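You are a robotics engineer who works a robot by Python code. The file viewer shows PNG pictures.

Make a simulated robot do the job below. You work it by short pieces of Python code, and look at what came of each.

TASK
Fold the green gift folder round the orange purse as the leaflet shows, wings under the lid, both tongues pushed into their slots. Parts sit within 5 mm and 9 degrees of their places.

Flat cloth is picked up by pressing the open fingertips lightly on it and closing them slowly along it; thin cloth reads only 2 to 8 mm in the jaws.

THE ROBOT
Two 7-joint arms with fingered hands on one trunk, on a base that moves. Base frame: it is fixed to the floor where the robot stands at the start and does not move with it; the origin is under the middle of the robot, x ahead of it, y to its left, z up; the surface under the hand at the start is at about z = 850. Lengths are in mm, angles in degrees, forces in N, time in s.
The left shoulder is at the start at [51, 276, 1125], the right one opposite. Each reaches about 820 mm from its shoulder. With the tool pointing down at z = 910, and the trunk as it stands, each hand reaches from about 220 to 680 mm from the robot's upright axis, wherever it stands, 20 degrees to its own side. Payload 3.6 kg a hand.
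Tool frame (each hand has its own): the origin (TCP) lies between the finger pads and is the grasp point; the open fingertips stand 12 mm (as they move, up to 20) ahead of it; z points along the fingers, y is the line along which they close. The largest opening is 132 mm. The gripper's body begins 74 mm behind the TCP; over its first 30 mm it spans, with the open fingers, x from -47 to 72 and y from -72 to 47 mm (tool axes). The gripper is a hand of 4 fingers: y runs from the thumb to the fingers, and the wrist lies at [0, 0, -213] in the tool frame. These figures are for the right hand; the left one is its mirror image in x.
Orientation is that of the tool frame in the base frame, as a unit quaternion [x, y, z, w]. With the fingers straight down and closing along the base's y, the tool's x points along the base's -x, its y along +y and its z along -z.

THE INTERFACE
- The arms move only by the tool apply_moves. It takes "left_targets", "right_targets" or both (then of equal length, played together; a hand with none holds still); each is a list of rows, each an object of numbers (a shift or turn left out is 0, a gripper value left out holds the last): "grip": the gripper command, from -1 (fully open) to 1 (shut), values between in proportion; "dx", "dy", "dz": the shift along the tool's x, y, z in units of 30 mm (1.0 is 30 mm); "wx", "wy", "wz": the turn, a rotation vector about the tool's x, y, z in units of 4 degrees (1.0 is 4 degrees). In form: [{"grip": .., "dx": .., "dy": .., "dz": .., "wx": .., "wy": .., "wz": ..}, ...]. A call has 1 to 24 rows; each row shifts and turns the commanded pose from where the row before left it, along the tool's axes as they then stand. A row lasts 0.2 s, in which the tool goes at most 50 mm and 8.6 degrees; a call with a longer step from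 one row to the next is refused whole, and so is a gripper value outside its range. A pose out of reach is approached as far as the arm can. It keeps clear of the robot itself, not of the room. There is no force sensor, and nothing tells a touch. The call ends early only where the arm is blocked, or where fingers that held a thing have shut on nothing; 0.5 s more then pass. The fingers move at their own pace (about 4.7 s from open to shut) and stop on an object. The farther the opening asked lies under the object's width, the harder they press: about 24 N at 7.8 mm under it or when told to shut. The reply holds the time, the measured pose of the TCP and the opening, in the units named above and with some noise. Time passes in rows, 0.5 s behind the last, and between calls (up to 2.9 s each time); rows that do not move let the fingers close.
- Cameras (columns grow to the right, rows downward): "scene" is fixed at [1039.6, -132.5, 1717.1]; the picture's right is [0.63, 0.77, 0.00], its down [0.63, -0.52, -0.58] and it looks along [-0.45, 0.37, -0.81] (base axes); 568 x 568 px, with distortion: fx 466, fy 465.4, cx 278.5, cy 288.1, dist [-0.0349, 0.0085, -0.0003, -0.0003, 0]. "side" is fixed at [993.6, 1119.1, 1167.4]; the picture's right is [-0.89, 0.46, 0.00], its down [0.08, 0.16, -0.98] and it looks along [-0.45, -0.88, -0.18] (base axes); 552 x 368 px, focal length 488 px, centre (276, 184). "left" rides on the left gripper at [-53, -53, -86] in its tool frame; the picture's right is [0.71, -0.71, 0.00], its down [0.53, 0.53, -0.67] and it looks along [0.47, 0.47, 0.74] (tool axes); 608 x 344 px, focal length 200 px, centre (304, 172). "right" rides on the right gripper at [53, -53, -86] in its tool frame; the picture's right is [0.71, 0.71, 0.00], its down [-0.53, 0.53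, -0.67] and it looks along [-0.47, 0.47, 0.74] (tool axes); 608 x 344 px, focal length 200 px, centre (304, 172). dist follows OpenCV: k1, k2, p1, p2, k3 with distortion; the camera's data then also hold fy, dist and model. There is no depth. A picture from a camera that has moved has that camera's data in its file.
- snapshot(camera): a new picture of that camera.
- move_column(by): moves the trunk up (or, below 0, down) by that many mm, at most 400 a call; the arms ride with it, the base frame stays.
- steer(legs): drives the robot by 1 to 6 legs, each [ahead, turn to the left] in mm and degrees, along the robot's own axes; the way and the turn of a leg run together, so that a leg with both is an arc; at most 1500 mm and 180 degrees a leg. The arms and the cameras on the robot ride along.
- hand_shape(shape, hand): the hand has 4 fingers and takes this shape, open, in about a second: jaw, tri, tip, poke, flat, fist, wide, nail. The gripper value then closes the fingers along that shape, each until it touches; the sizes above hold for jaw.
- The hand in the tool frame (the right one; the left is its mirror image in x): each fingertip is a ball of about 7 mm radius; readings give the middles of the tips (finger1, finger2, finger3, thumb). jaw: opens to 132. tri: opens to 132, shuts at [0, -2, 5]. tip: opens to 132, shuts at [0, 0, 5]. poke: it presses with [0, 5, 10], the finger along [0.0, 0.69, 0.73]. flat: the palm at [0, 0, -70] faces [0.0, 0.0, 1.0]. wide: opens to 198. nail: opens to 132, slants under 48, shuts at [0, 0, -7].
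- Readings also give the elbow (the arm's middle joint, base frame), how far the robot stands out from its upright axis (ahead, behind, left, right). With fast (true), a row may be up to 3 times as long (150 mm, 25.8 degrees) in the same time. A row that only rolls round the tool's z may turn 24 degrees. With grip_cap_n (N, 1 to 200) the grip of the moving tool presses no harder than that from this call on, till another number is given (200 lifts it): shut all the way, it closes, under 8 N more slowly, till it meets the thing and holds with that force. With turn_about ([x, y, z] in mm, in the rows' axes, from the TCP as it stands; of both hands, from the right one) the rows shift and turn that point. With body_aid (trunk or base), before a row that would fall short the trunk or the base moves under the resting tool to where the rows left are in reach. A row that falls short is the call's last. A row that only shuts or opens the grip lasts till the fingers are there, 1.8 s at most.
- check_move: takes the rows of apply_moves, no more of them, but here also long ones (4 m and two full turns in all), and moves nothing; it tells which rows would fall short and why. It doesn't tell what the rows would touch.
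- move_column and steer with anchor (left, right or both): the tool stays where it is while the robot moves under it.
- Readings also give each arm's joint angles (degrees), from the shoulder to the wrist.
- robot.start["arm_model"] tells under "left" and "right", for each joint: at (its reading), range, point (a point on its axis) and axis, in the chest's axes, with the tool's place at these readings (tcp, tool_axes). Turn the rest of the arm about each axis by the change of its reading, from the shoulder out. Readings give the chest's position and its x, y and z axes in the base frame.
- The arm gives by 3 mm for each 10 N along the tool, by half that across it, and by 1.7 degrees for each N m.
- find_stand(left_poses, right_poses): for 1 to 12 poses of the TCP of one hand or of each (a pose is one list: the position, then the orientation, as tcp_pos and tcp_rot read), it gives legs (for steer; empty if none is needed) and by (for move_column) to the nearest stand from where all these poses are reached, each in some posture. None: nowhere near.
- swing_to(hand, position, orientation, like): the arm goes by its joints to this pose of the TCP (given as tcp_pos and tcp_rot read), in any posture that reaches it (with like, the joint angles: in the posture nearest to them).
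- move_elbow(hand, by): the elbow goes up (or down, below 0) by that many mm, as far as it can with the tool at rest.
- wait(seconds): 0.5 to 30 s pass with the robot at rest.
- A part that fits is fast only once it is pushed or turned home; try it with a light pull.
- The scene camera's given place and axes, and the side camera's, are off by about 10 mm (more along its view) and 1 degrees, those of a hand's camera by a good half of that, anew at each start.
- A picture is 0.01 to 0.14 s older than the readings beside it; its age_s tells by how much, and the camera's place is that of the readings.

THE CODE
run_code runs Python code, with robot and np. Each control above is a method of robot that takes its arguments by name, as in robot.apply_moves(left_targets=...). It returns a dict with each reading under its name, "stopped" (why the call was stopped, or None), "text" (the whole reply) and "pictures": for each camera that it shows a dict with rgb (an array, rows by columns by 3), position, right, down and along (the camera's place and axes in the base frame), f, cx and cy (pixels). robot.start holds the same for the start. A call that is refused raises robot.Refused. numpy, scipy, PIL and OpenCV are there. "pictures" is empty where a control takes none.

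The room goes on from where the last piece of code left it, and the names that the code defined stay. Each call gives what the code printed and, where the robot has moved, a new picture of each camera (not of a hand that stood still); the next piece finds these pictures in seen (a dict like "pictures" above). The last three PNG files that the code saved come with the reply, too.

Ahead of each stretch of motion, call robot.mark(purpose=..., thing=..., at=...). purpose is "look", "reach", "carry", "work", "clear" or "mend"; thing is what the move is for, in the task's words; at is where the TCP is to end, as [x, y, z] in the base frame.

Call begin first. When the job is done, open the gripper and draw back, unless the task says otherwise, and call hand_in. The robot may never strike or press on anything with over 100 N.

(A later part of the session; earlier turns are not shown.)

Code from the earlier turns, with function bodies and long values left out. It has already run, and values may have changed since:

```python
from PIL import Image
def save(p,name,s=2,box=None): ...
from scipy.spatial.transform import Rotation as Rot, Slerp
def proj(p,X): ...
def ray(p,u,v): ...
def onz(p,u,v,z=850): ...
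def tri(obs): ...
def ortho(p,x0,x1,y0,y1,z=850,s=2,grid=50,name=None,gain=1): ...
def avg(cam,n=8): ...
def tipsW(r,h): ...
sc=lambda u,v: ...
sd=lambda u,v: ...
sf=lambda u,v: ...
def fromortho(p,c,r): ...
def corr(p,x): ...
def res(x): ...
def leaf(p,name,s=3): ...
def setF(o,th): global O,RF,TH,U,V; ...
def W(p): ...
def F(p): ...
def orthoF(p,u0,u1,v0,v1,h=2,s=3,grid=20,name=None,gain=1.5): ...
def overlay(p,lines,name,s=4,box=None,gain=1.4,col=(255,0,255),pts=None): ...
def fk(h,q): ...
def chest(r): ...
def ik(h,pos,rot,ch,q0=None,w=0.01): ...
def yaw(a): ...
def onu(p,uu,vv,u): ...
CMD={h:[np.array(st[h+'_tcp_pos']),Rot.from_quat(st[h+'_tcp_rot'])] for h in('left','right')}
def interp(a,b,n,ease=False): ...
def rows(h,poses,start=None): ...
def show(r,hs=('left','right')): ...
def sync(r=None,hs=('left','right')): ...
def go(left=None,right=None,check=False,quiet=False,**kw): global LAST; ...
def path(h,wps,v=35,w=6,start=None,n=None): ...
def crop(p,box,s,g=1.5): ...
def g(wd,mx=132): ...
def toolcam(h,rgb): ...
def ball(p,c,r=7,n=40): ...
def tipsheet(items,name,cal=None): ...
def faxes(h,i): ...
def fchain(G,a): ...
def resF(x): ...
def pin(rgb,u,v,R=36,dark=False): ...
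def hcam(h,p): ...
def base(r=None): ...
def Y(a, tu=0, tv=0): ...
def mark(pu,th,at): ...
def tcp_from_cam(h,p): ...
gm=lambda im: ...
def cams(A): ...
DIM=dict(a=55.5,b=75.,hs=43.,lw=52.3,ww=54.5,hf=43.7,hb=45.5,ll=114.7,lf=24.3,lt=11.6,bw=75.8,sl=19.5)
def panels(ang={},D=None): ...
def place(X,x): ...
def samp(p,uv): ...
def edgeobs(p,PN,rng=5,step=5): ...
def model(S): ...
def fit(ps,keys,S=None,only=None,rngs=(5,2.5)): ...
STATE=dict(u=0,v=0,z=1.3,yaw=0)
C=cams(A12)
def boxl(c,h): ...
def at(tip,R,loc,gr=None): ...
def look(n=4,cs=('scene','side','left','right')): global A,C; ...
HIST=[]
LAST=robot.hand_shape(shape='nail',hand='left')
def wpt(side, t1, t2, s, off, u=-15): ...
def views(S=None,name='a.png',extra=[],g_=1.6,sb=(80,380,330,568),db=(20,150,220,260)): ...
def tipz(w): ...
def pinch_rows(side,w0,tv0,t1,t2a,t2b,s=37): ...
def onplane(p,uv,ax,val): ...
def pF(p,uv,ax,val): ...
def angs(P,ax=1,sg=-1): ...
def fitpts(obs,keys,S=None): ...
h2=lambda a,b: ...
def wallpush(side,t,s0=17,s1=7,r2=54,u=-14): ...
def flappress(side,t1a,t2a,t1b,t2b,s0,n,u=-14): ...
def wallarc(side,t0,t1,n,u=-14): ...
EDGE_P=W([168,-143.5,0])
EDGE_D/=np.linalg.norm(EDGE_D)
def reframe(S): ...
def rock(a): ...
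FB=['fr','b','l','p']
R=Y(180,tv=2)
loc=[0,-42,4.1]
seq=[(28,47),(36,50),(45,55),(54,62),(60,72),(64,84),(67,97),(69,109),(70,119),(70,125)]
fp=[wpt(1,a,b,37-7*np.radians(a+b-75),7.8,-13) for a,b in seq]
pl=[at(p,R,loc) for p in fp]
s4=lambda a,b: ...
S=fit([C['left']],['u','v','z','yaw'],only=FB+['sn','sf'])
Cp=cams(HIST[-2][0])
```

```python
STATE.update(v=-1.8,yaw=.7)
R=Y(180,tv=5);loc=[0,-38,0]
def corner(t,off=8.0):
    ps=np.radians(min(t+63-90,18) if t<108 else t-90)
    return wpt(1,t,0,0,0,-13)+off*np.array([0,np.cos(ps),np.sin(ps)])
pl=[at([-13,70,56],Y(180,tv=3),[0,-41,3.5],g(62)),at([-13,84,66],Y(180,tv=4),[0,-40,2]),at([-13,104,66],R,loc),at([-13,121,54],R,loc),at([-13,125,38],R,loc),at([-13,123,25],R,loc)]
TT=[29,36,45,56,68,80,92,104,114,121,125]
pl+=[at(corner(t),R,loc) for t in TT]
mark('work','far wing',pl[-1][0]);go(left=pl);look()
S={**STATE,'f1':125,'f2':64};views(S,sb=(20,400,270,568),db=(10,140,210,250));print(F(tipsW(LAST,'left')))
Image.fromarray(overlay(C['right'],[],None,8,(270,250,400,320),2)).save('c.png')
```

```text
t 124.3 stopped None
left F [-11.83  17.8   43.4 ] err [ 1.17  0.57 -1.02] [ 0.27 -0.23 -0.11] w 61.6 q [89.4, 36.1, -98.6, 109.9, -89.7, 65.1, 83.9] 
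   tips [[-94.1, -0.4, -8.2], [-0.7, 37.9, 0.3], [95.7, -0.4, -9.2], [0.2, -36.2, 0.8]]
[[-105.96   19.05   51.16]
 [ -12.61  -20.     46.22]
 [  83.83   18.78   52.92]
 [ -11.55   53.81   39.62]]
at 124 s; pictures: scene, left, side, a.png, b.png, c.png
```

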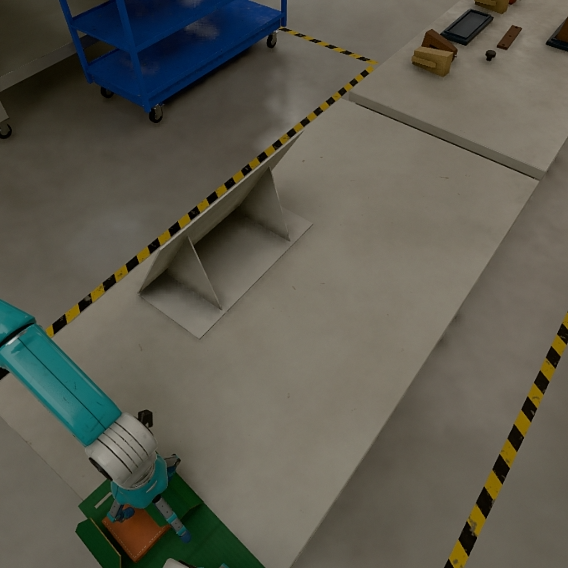

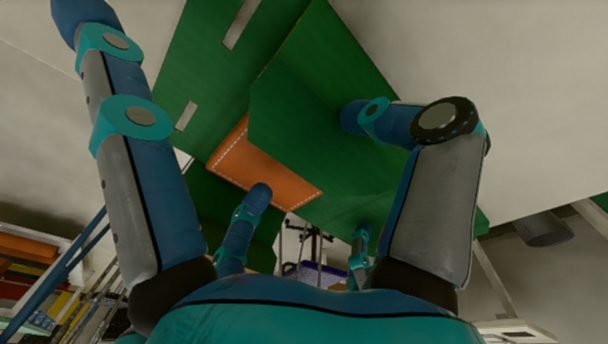

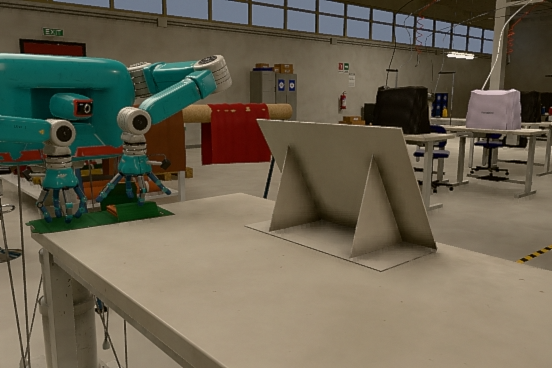

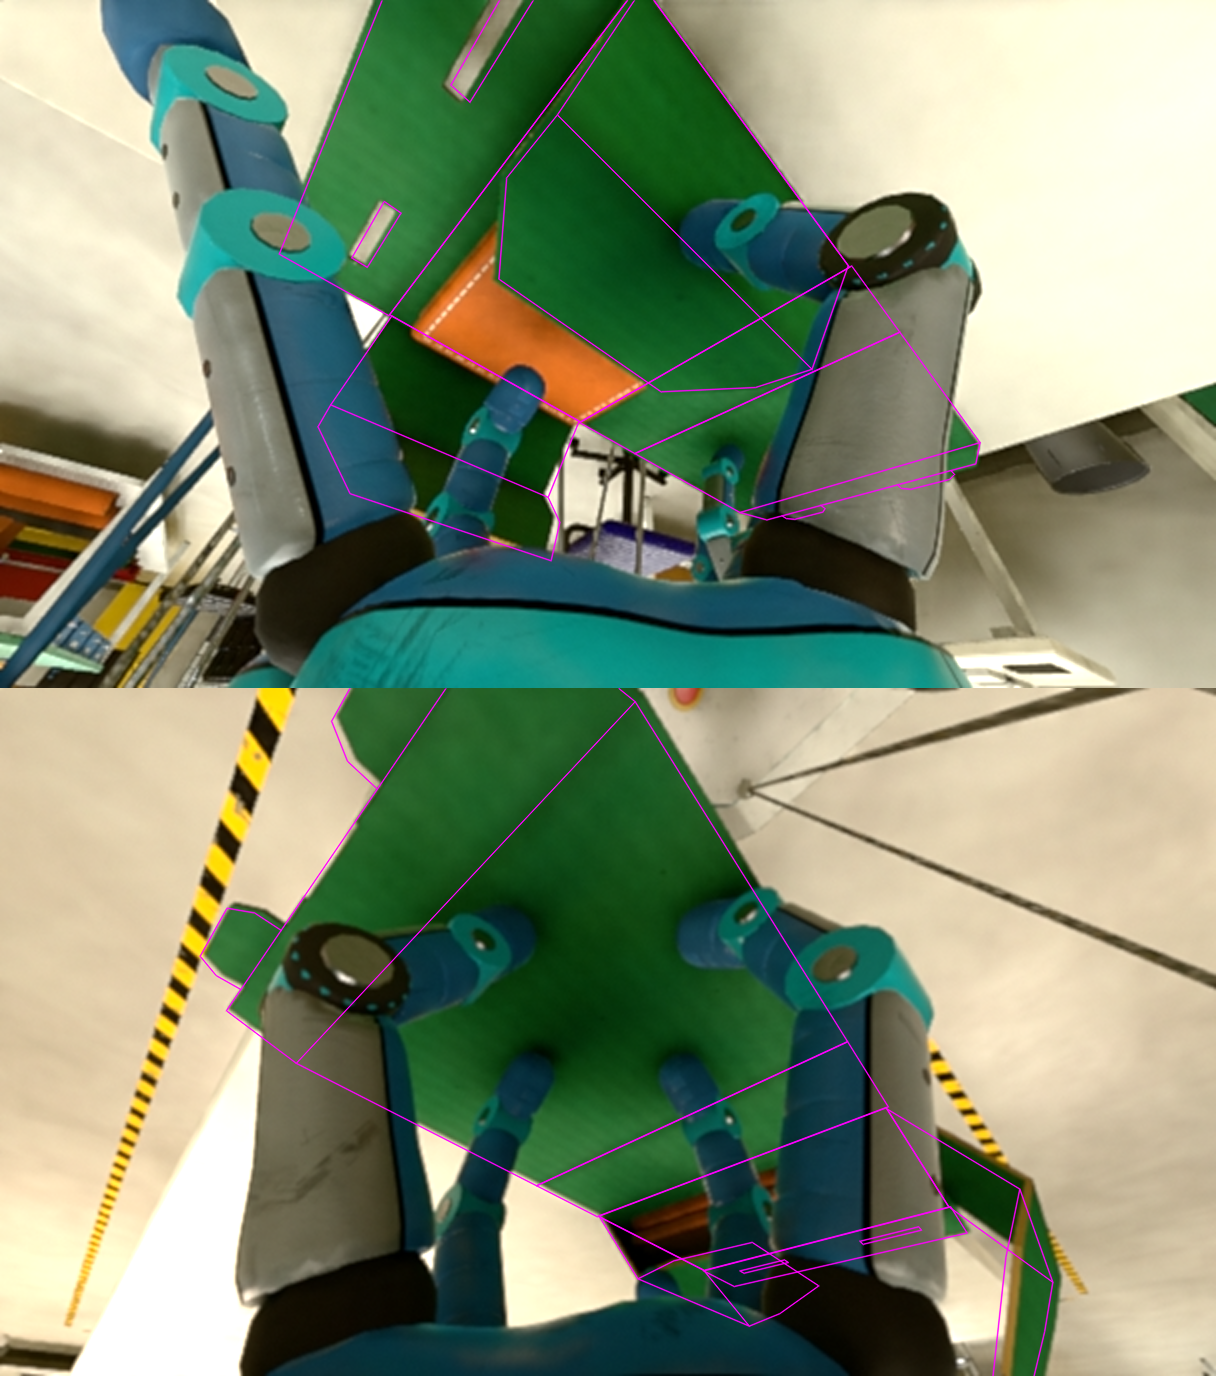

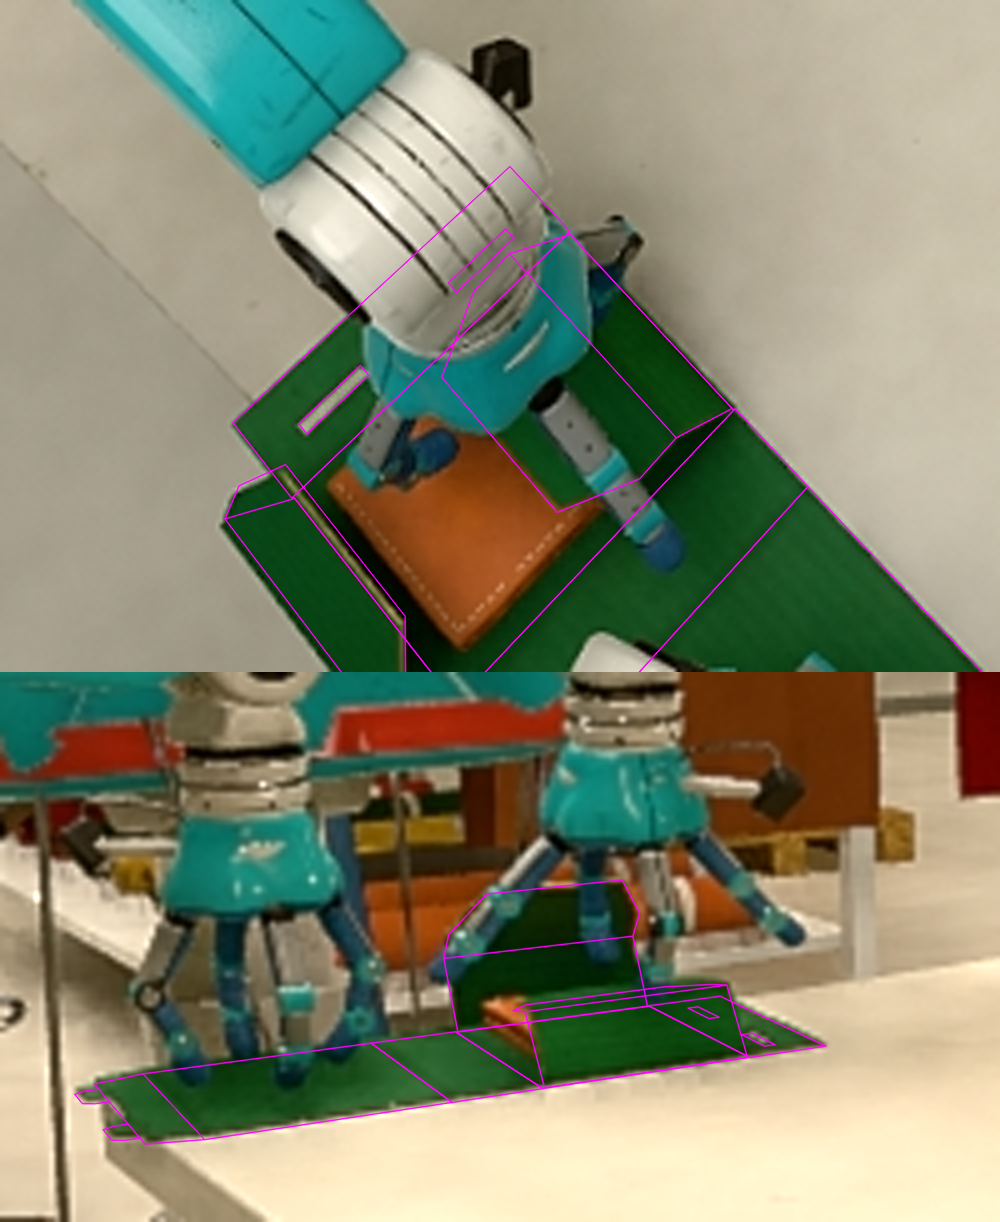

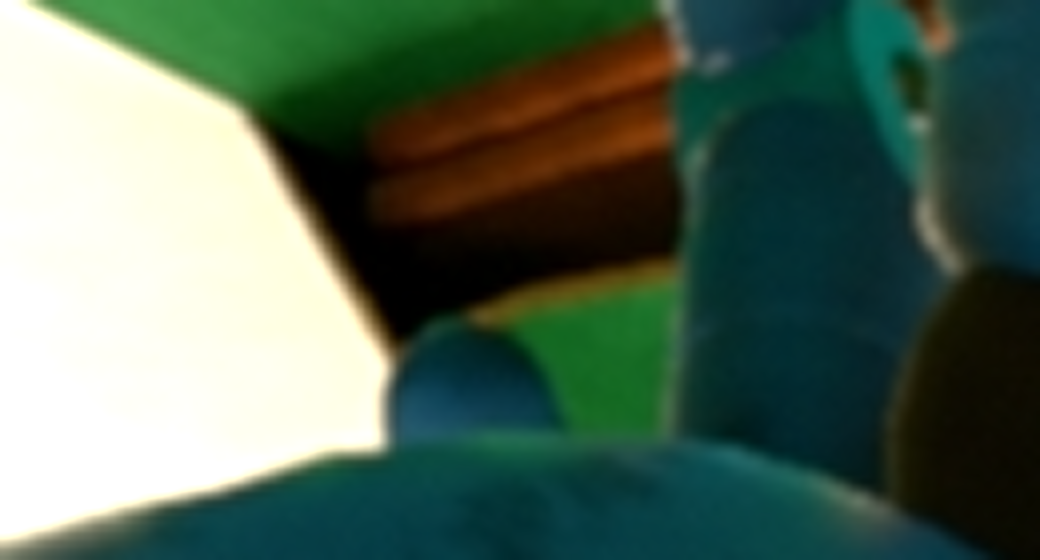

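```python
pl=[at(corner(127),R,loc)]*2+[at(corner(t),R,loc) for t in(116,100,82,66)]+[at([-13,105,46],R,loc),at([-13,104,72],R,loc),at([-18,102,93],R,loc)]
mark('clear','far wing',pl[-1][0]);go(left=pl,quiet=True)
STATE.update(f1=64,f2=64)
R4=Y(180,tu=5);l3=[92.5,0,-6]
pl=[(p,q,g(44)) for p,q in path('left',[(W([-70,50,104]),Y(180,tu=2)),(W([-170,48,96]),R4),at([-113,60,25],R4,l3),at([-113,60,10],R4,l3)],n=13)]
pr=[rock(a) for a in(0,0,0,0,0,0,0,1,2.5,4,5.5,6.5,7.3)]
mark('reach','front wall',pl[-1][0])
r=go(left=pl,right=pr,check=True)
if 'every row' in r['text']:
    go(left=pl,right=pr);look()
    q=Rot.from_rotvec(EDGE_D*np.radians(6.5))
    views(None,extra=[EDGE_P+q.apply(L-EDGE_P) for L in model(STATE).values()],sb=(20,400,270,568),db=(10,140,210,250));print(F(tipsW(LAST,'left')),F(EDGE_P+q.apply(model(STATE)['fr']-EDGE_P)))
```

```text
every row is in reach
left fingertips at the last pose, as now bent (base frame): [[473.0, -202.0, 878.0], [570.0, -226.0, 861.0], [660.0, -174.0, 862.0], [559.0, -151.0, 860.0]]
right fingertips at the last pose, as now bent (base frame): [[952.0, -252.0, 854.0], [911.0, -226.0, 859.0], [936.0, -184.0, 863.0], [978.0, -210.0, 859.0]]
t 130.1 stopped None
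left F [-203.78   60.14   12.1 ] err [1.89 0.14 0.02] [-0.09 -0.05  0.12] w 42.2 q [82.3, 59.3, -104.8, 109.0, -98.7, 61.3, 62.7] 
   tips [[-93.1, 0.4, -6.5], [0.2, 28.4, -6.5], [93.1, 0.3, -6.1], [-0.1, -28.7, -6.9]]
right F [165.17 -27.16  17.8 ] err [-0.22 -0.9   4.54] [ 0.05 -0.07  0.  ] w 55.8 q [70.1, 31.8, -88.0, 125.6, 59.2, -85.1, 20.4] 
   tips [[35.3, 0.0, 5.7], [-0.1, 34.1, 5.6], [-35.4, 0.5, 5.8], [-0.2, -34.4, 5.8]]
[[-295.97   59.57   26.61]
 [-202.96   31.75   18.6 ]
 [-110.5    60.02   10.14]
 [-203.34   88.85   18.94]] [[ -54.57  -78.29   -0.67]
 [ -98.26  -78.85   -0.27]
 [-100.03   71.77   16.84]
 [ -56.33   72.33   16.44]
 [ -54.57  -78.29   -0.67]]
at 130 s; pictures: scene, right, left, side, a.png, b.png
```

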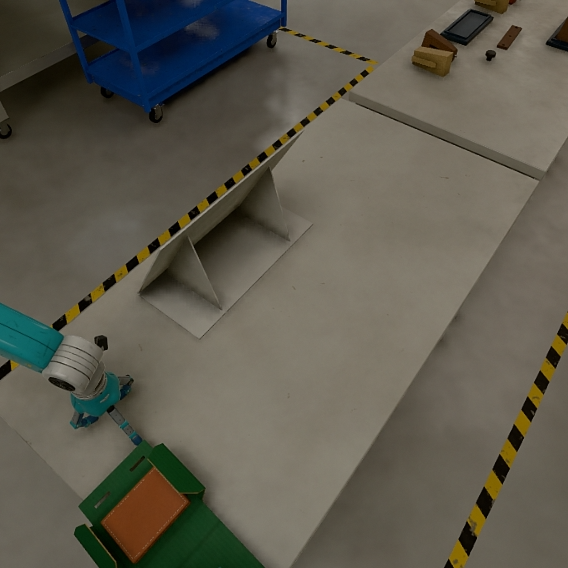

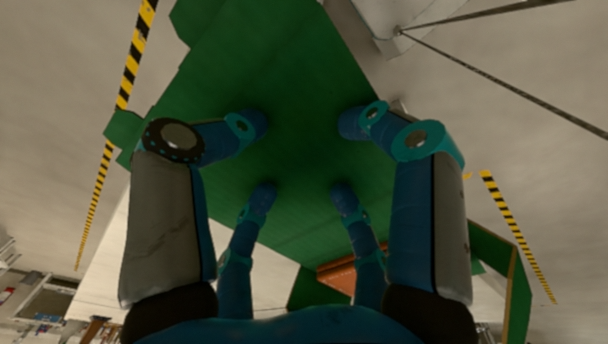

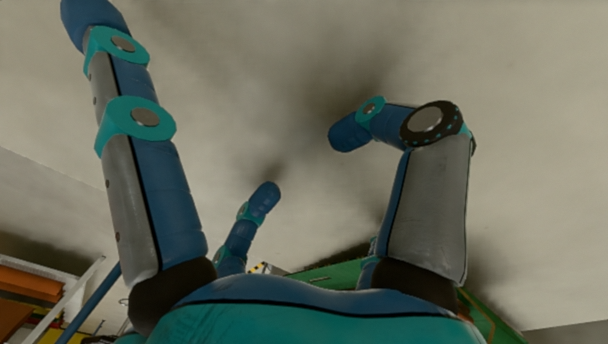

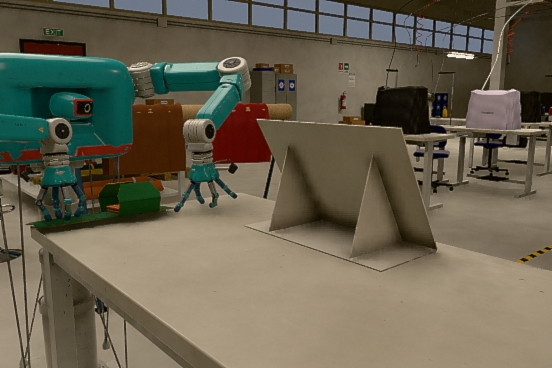

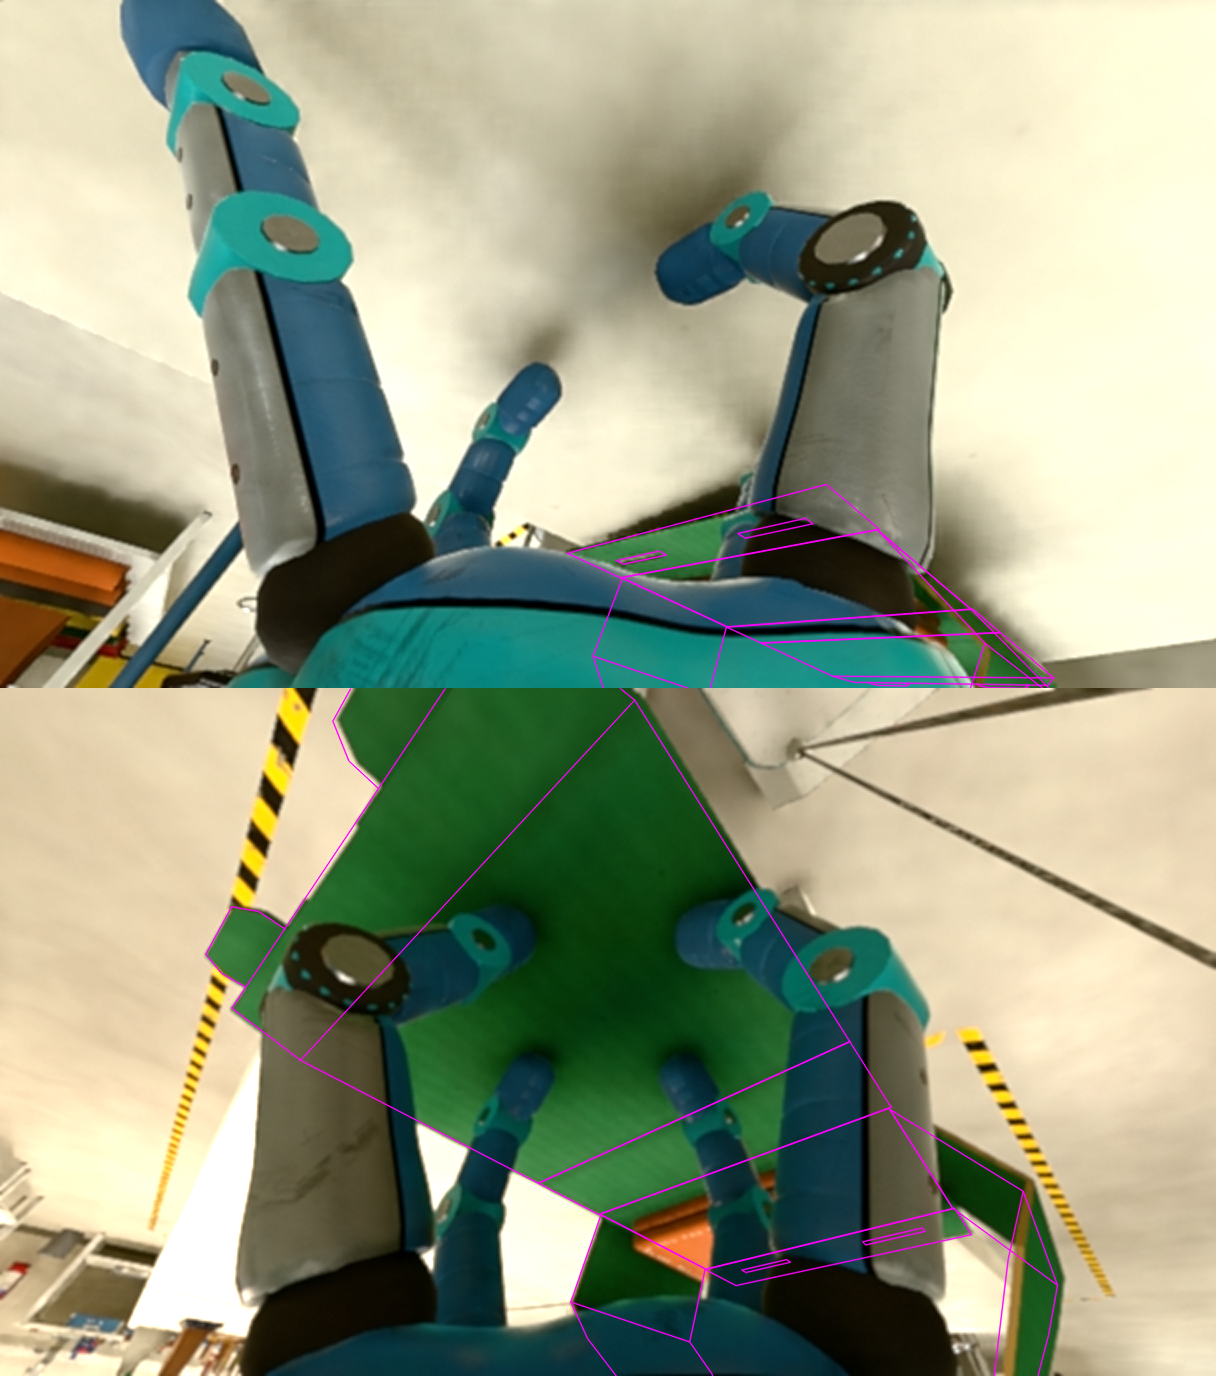

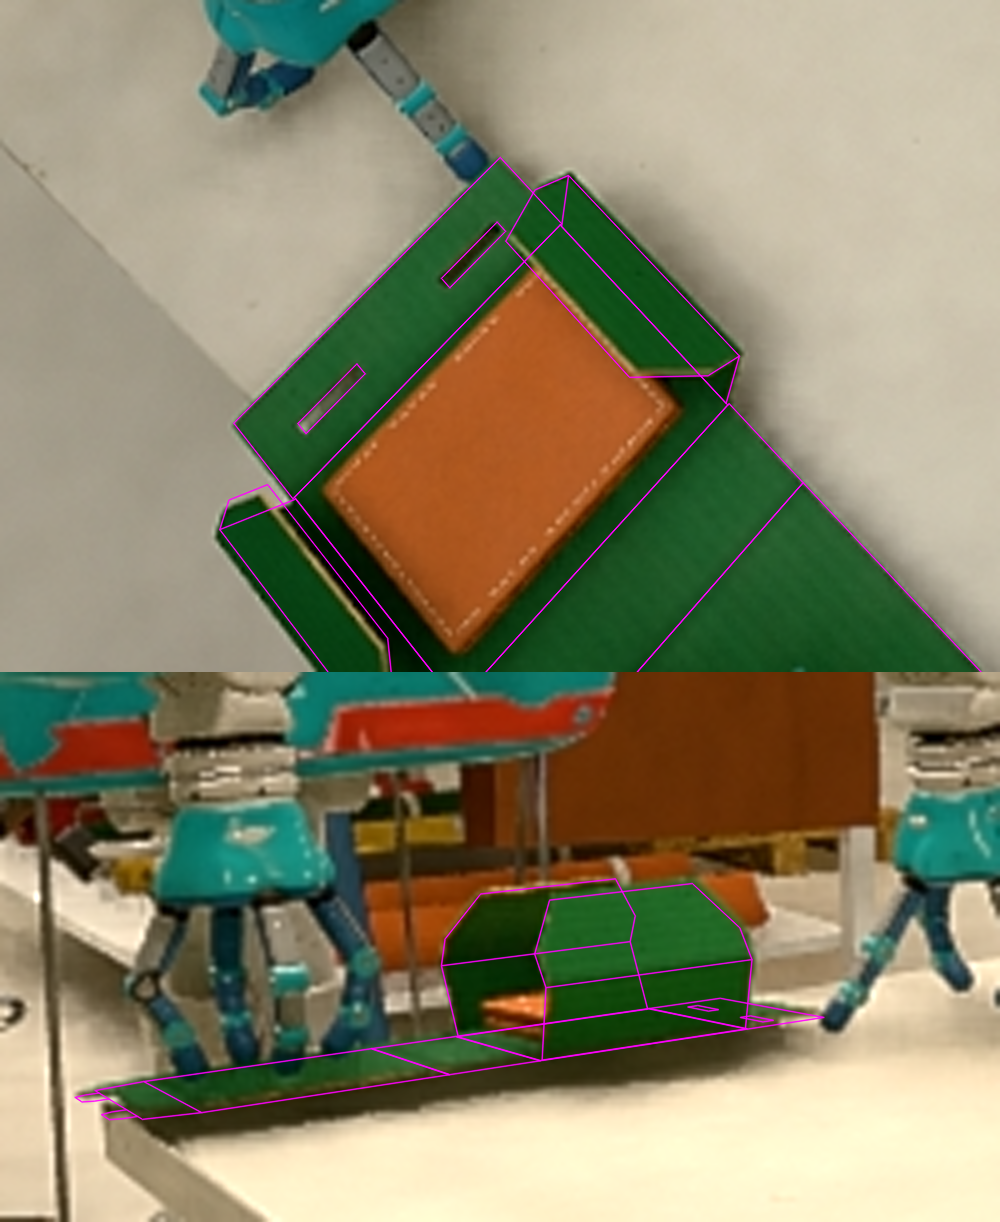

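```python
import inspect
print(STATE); print(DIM)
print({h:(F(CMD[h][0]).round(1),CMD[h][2:]) for h in CMD})
```

```text
{'u': 0, 'v': -1.8, 'z': 1.0, 'yaw': 0.7, 'n1': 64.5, 'n2': 65.5, 'f1': 64, 'f2': 64}
{'a': 55.5, 'b': 75.0, 'hs': 43.0, 'lw': 52.3, 'ww': 54.5, 'hf': 43.7, 'hb': 45.5, 'll': 114.7, 'lf': 24.3, 'lt': 11.6, 'bw': 75.8, 'sl': 19.5}
{'left': (array([-205.7,   60. ,   12.1]), []), 'right': (array([165.4, -26.3,  13.3]), [])}
at 130 s; pictures: none, as the robot has not moved
```

```python
look(4); views(None,sb=(20,400,270,568),db=(10,140,260,250))
show(LAST)
print(F(tipsW(LAST,'left')),F(tipsW(LAST,'right')))
```

```text
t 130.1 stopped None
left F [-203.78   60.14   12.1 ] err [1.89 0.14 0.02] [-0.09 -0.05  0.12] w 42.2 q [82.3, 59.3, -104.8, 109.0, -98.7, 61.3, 62.7] 
   tips [[-93.1, 0.4, -6.5], [0.2, 28.4, -6.5], [93.1, 0.3, -6.1], [-0.1, -28.7, -6.9]]
right F [165.17 -27.16  17.8 ] err [-0.22 -0.9   4.54] [ 0.05 -0.07  0.  ] w 55.8 q [70.1, 31.8, -88.0, 125.6, 59.2, -85.1, 20.4] 
   tips [[35.3, 0.0, 5.7], [-0.1, 34.1, 5.6], [-35.4, 0.5, 5.8], [-0.2, -34.4, 5.8]]
[[-295.97   59.57   26.61]
 [-202.96   31.75   18.6 ]
 [-110.5    60.02   10.14]
 [-203.34   88.85   18.94]] [[168.32 -61.29   7.64]
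 [131.14 -29.47  12.22]
 [161.39   8.5   16.57]
 [199.35 -23.07  12.11]]
at 130 s; pictures: a.png, b.png
```

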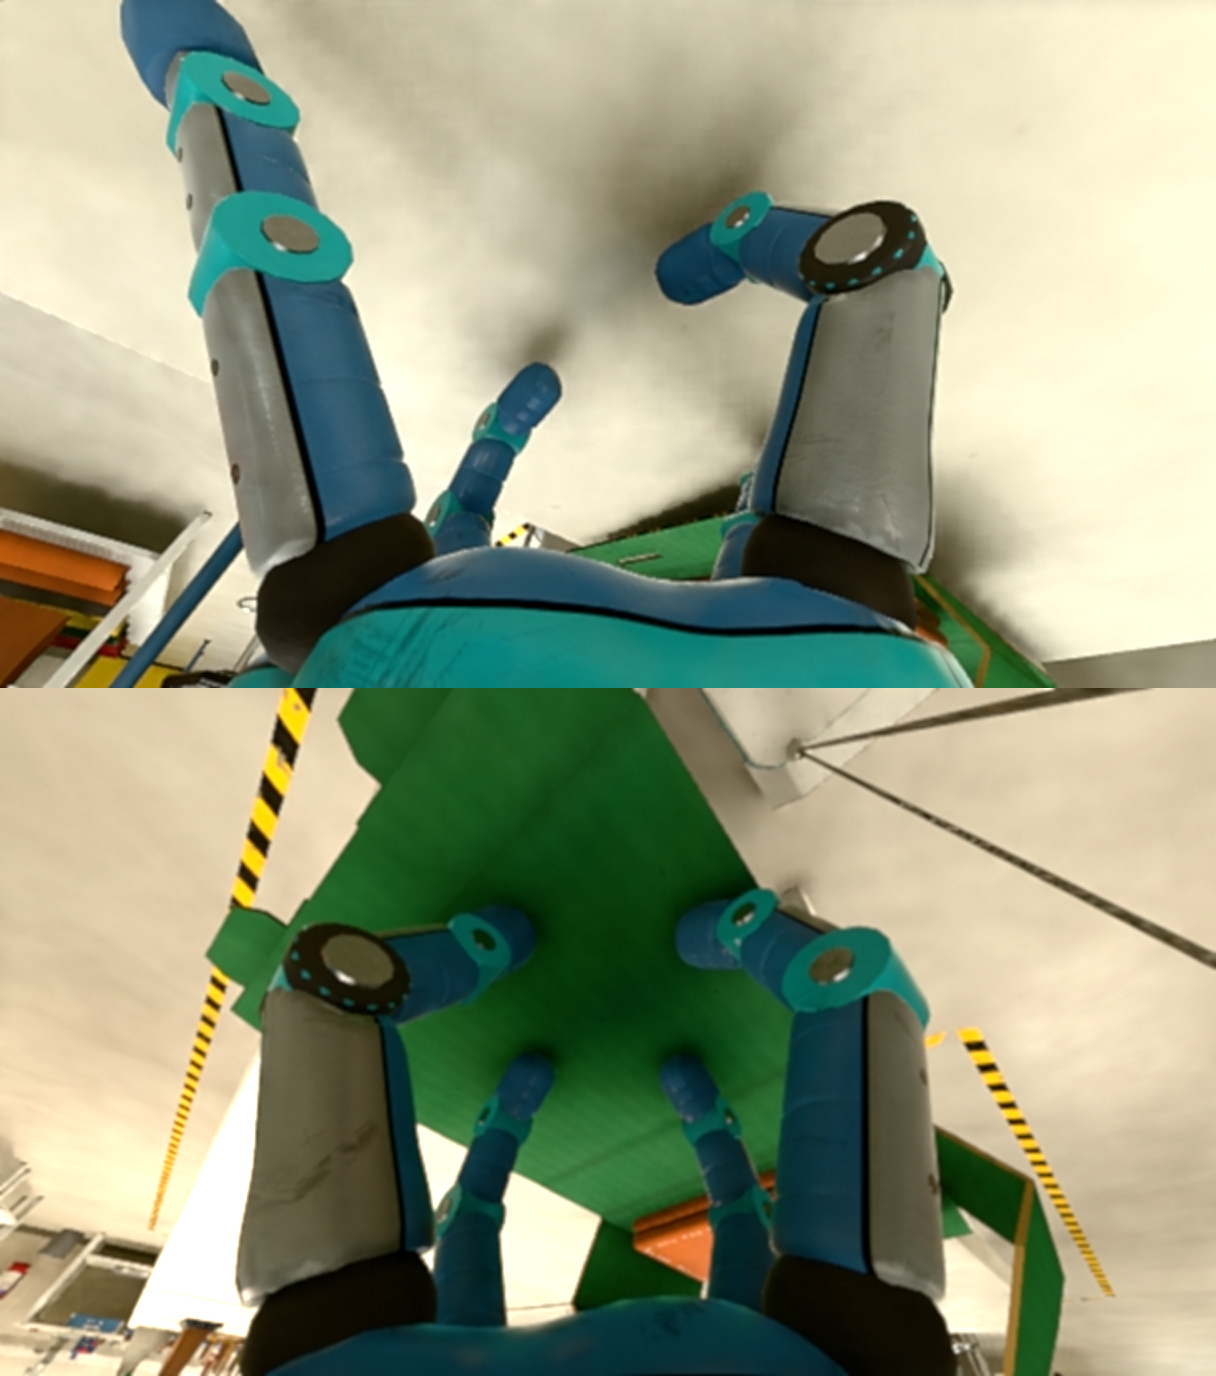

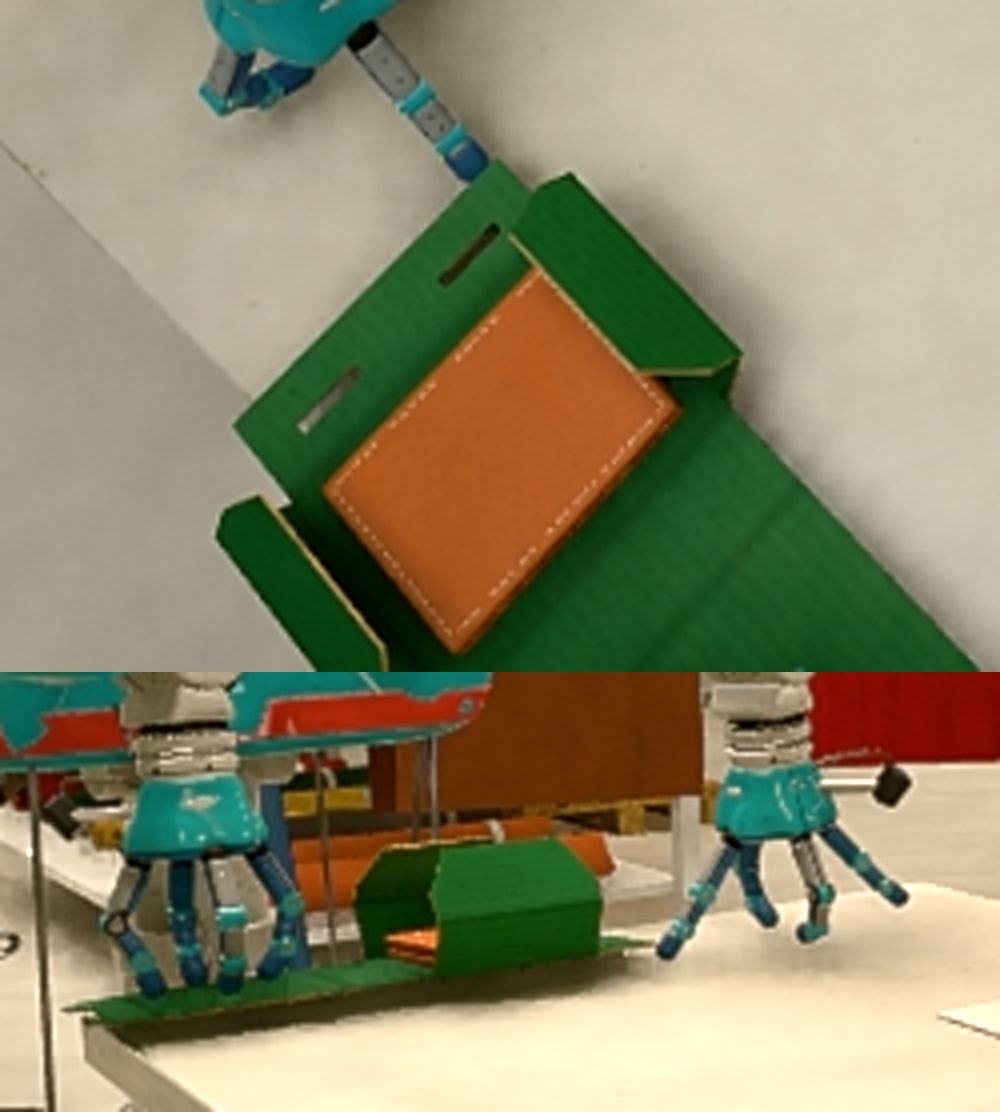

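```python
def fpt(th,a,v=60):
    t=np.radians(th);H=np.array([-56.2,v,1.3+14.2*max(0,(a-.8)/6.5)])
    d=np.array([-np.cos(t),0,np.sin(t)]);n=np.array([-np.sin(t),0,-np.cos(t)])
    if th<=55: return H+43.7*d+np.array([-3.3,0,-6.8])
    return H+(40-7*(t-np.radians(55)))*d+7.9*n
l3=np.array([93.,0,-6.])
Lp=[at([-108,60,8.9],R4,l3)[:2],at([-104,60,8.7],R4,l3)[:2]];Rp=[rock(7.3),rock(7.3)]
for th,a,tu in[(4,7.3,5),(10,6.8,4.5),(18,5.5,4),(27,3.8,3),(36,2,2),(45,.7,1),(52,0,0)]:
    Lp.append(at(fpt(th,a),Y(180,tu=tu),l3)[:2]);Rp.append(rock(a))
for p in Lp: print(F(p[0]+p[1].apply(l3)),F(p[0]+p[1].apply([-93,0,-6]))[2])
mark('work','front wall of the green gift folder',Lp[-1][0])
r=go(left=Lp,right=Rp,check=True)
if 'every row' in r['text']:
    go(left=Lp,right=Rp);look(3);STATE['fr']=52;views(STATE,sb=(20,400,270,568),db=(10,140,260,250))
```

```text
[-108.    60.     8.9] 25.1109681510643
[-104.    60.     8.7] 24.910968151064367
[-103.09   60.     11.75] 27.959326053682616
[-102.54   60.     15.2 ] 29.78950947711644
[-101.06   60.     18.27] 31.24643907828488
[-98.44  60.    20.89] 30.627718853651913
[-94.85  60.    22.81] 29.29906037338469
[-90.4  60.   25.4] 28.646713935186767
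[-86.4   60.    28.94] 28.936069932613805
every row is in reach
left fingertips at the last pose, as now bent (base frame): [[499.0, -198.0, 878.0], [595.0, -212.0, 879.0], [683.0, -171.0, 878.0], [586.0, -156.0, 879.0]]
right fingertips at the last pose, as now bent (base frame): [[952.0, -250.0, 856.0], [911.0, -225.0, 857.0], [936.0, -183.0, 857.0], [978.0, -209.0, 857.0]]
t 132.4 stopped None
left F [-177.41   60.04   21.6 ] err [ 2.    0.04 -1.34] [-0.2   0.36  0.33] w 42.2 q [82.2, 59.2, -102.2, 109.9, -96.0, 59.7, 62.5] 
   tips [[-93.1, 0.4, -6.5], [0.2, 28.4, -6.5], [100.8, -0.8, -13.0], [-0.1, -28.7, -6.9]]
right F [165.34 -25.36  15.3 ] err [ 0.09 -0.65  4.3 ] [0.09 0.24 0.06] w 56.1 q [69.5, 33.1, -85.7, 121.2, 67.4, -82.0, 13.5] 
   tips [[34.2, -0.2, 4.9], [-0.1, 34.1, 5.6], [-33.5, -0.2, 5.1], [-0.2, -34.4, 5.8]]
at 132 s; pictures: scene, right, left, side, a.png, b.png
```

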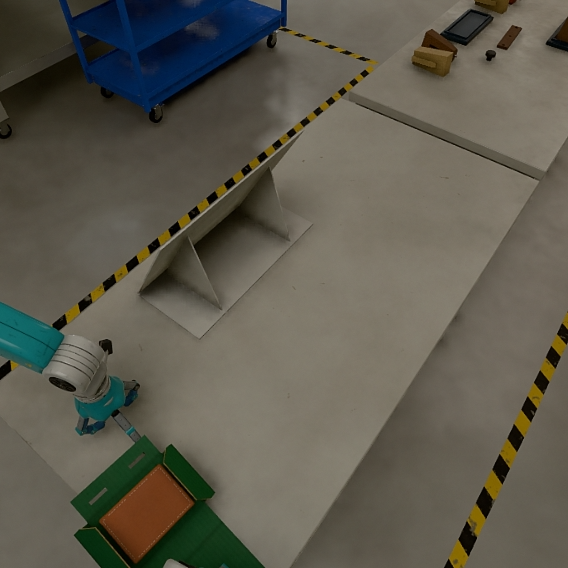

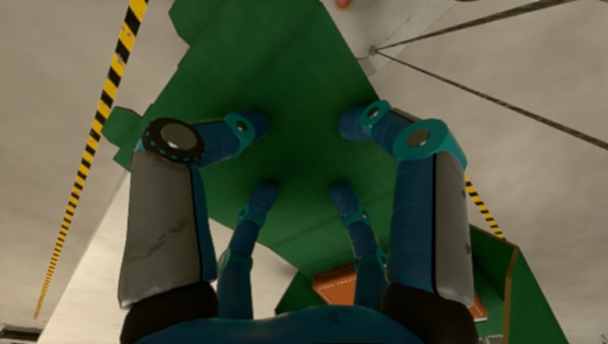

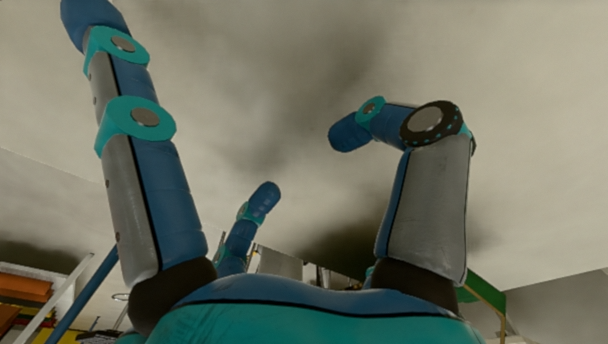

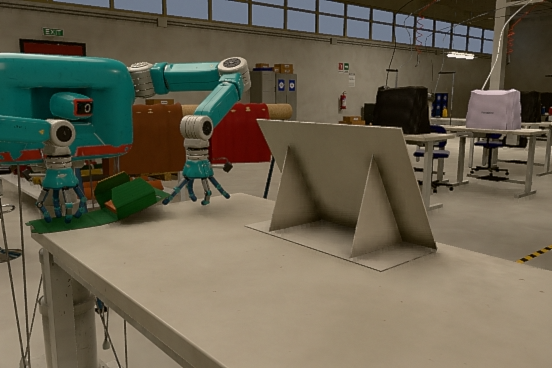

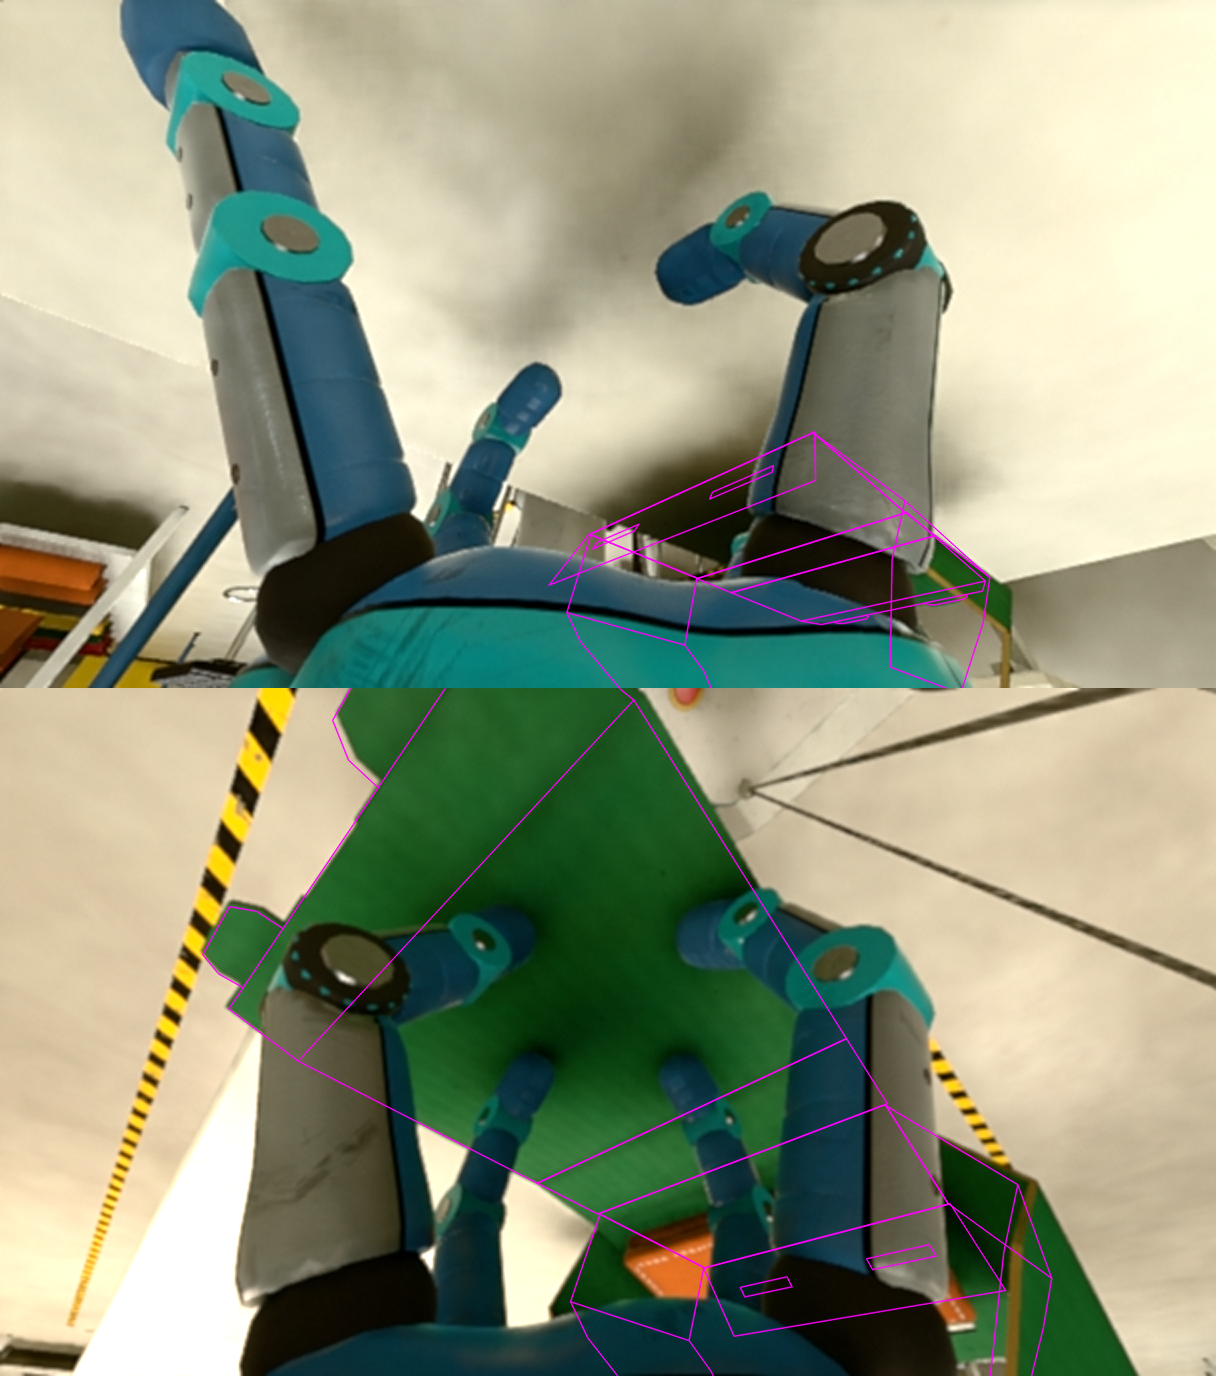

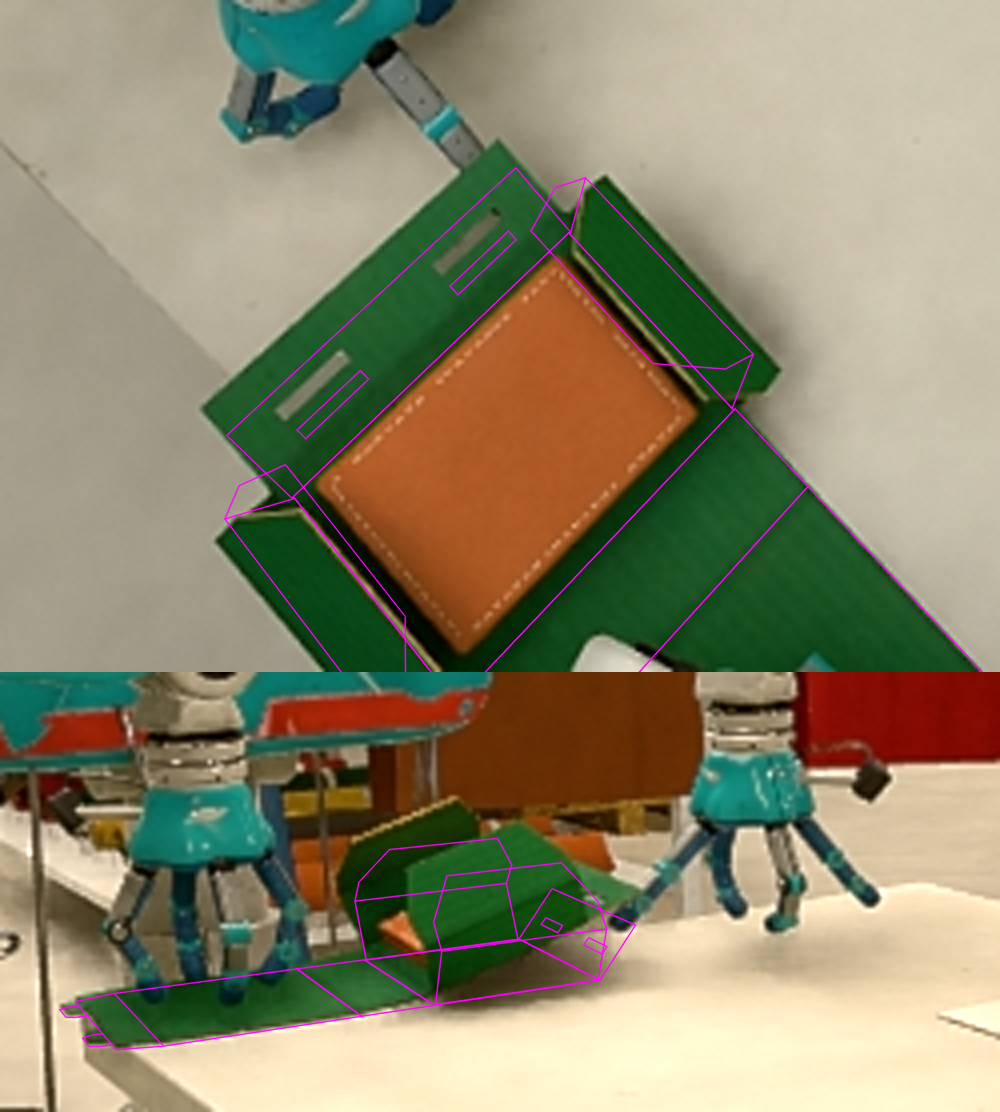

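```python
def model(S):
    D={k:S.get('D'+k,v) for k,v in DIM.items()}
    q=Rot.from_euler('y',S.get('pit',0),degrees=True);c=np.array([S.get('pc',55.5),0,0])
    return {k:W(place(q.apply(L-c)+c,np.array([S['u'],S['v'],S['z'],S['yaw']]))) for k,L in panels({**S,'b':S.get('b',0)+S.get('pit',0)*S.get('pb',1)},D).items()}
sc=lambda x,y:np.array([20+x/4,400+y/4]);sd=lambda x,y:np.array([10+x/4,140+(y-672)/4])
S=fitpts([('scene','fr',1,sc(201,408)),('scene','fr',2,sc(498,139)),('side','n2',2,sd(455,798)),('side','f2',2,sd(521,825)),('scene','f1',1,sc(605,176)),('scene','n1',1,sc(216,540))],['pit','fr','u','v'],{**STATE,'pit':15,'fr':10})
def purse(S,du=0,dv=0,yaw=0,z=16):
    L=np.array([[-42.5,-60,z],[42.5,-60,z],[42.5,60,z],[-42.5,60,z],[-42.5,-60,z]]);L=Rot.from_euler('z',yaw,degrees=True).apply(L)+[du,dv,0]
    q=Rot.from_euler('y',S.get('pit',0),degrees=True);c=np.array([S.get('pc',55.5),0,0])
    return W(place(q.apply(L-c)+c,np.array([S['u'],S['v'],S['z'],S['yaw']])))
views(S,extra=[purse(S)],sb=(20,400,270,568),db=(10,140,260,250))
print(F(tipsW(LAST,'left')));print(F(model(S)['fr']));print(LAST['text'])
```

```text
{'pit': 20.5, 'fr': -11.1, 'u': -2.8, 'v': -0.6} res [ 0.4 -0.5 -0.7  0.1 -0.4  1.5 -1.7  0.4 -1.8  0.4  1.1 -0.9]
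[[-270.46   59.12   28.69]
 [-177.     31.66   28.2 ]
 [ -76.53   61.47   33.96]
 [-177.63   88.76   28.4 ]]
[[-50.35 -77.    39.83]
 [-93.46 -77.52  46.96]
 [-95.31  74.07  46.96]
 [-52.2   74.59  39.83]
 [-50.35 -77.    39.83]]
t: 132.4
left_tcp_pos: [591.5, -184.4, 871.6]
left_tcp_rot: [0.997, 0.077, -0.003, 0.002]
left_gripper_width: 42.2
left_shape: nail
left_fingertips: [[-93.1, 0.4, -6.5], [0.2, 28.4, -6.5], [100.8, -0.8, -13.0], [-0.1, -28.7, -6.9]]
left_joint angles: [82.2, 59.2, -102.2, 109.9, -96.0, 59.7, 62.5]
left_elbow: [407.9, -354.0, 1236.3]
right_tcp_pos: [943.1, -218.2, 865.3]
right_tcp_rot: [0.787, -0.617, -0.002, 0.001]
right_gripper_width: 56.1
right_shape: jaw
right_fingertips: [[34.2, -0.2, 4.9], [-0.1, 34.1, 5.6], [-33.5, -0.2, 5.1], [-0.2, -34.4, 5.8]]
right_joint angles: [69.5, 33.1, -85.7, 121.2, 67.4, -82.0, 13.5]
right_elbow: [1209.3, -112.7, 1131.8]
left joints allow a turn about the tool's z of: [230.0, -110.0]
right joints allow a turn about the tool's z of: [180.0, -200.0]
trunk travel left (down, up): [-481.0, 195.0]
robot x, y, heading: [938.8, -518.9, 104.3]
stands out: [494.0, 253.0, 545.0, 426.0]
chest position: [934.8, -517.6, 1203.5]
chest axes: [[-0.2435, 0.9698, -0.014], [-0.9699, -0.2435, -0.0004], [-0.0037, 0.0135, 0.9999]]
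at 132 s; pictures: a.png, b.png
```

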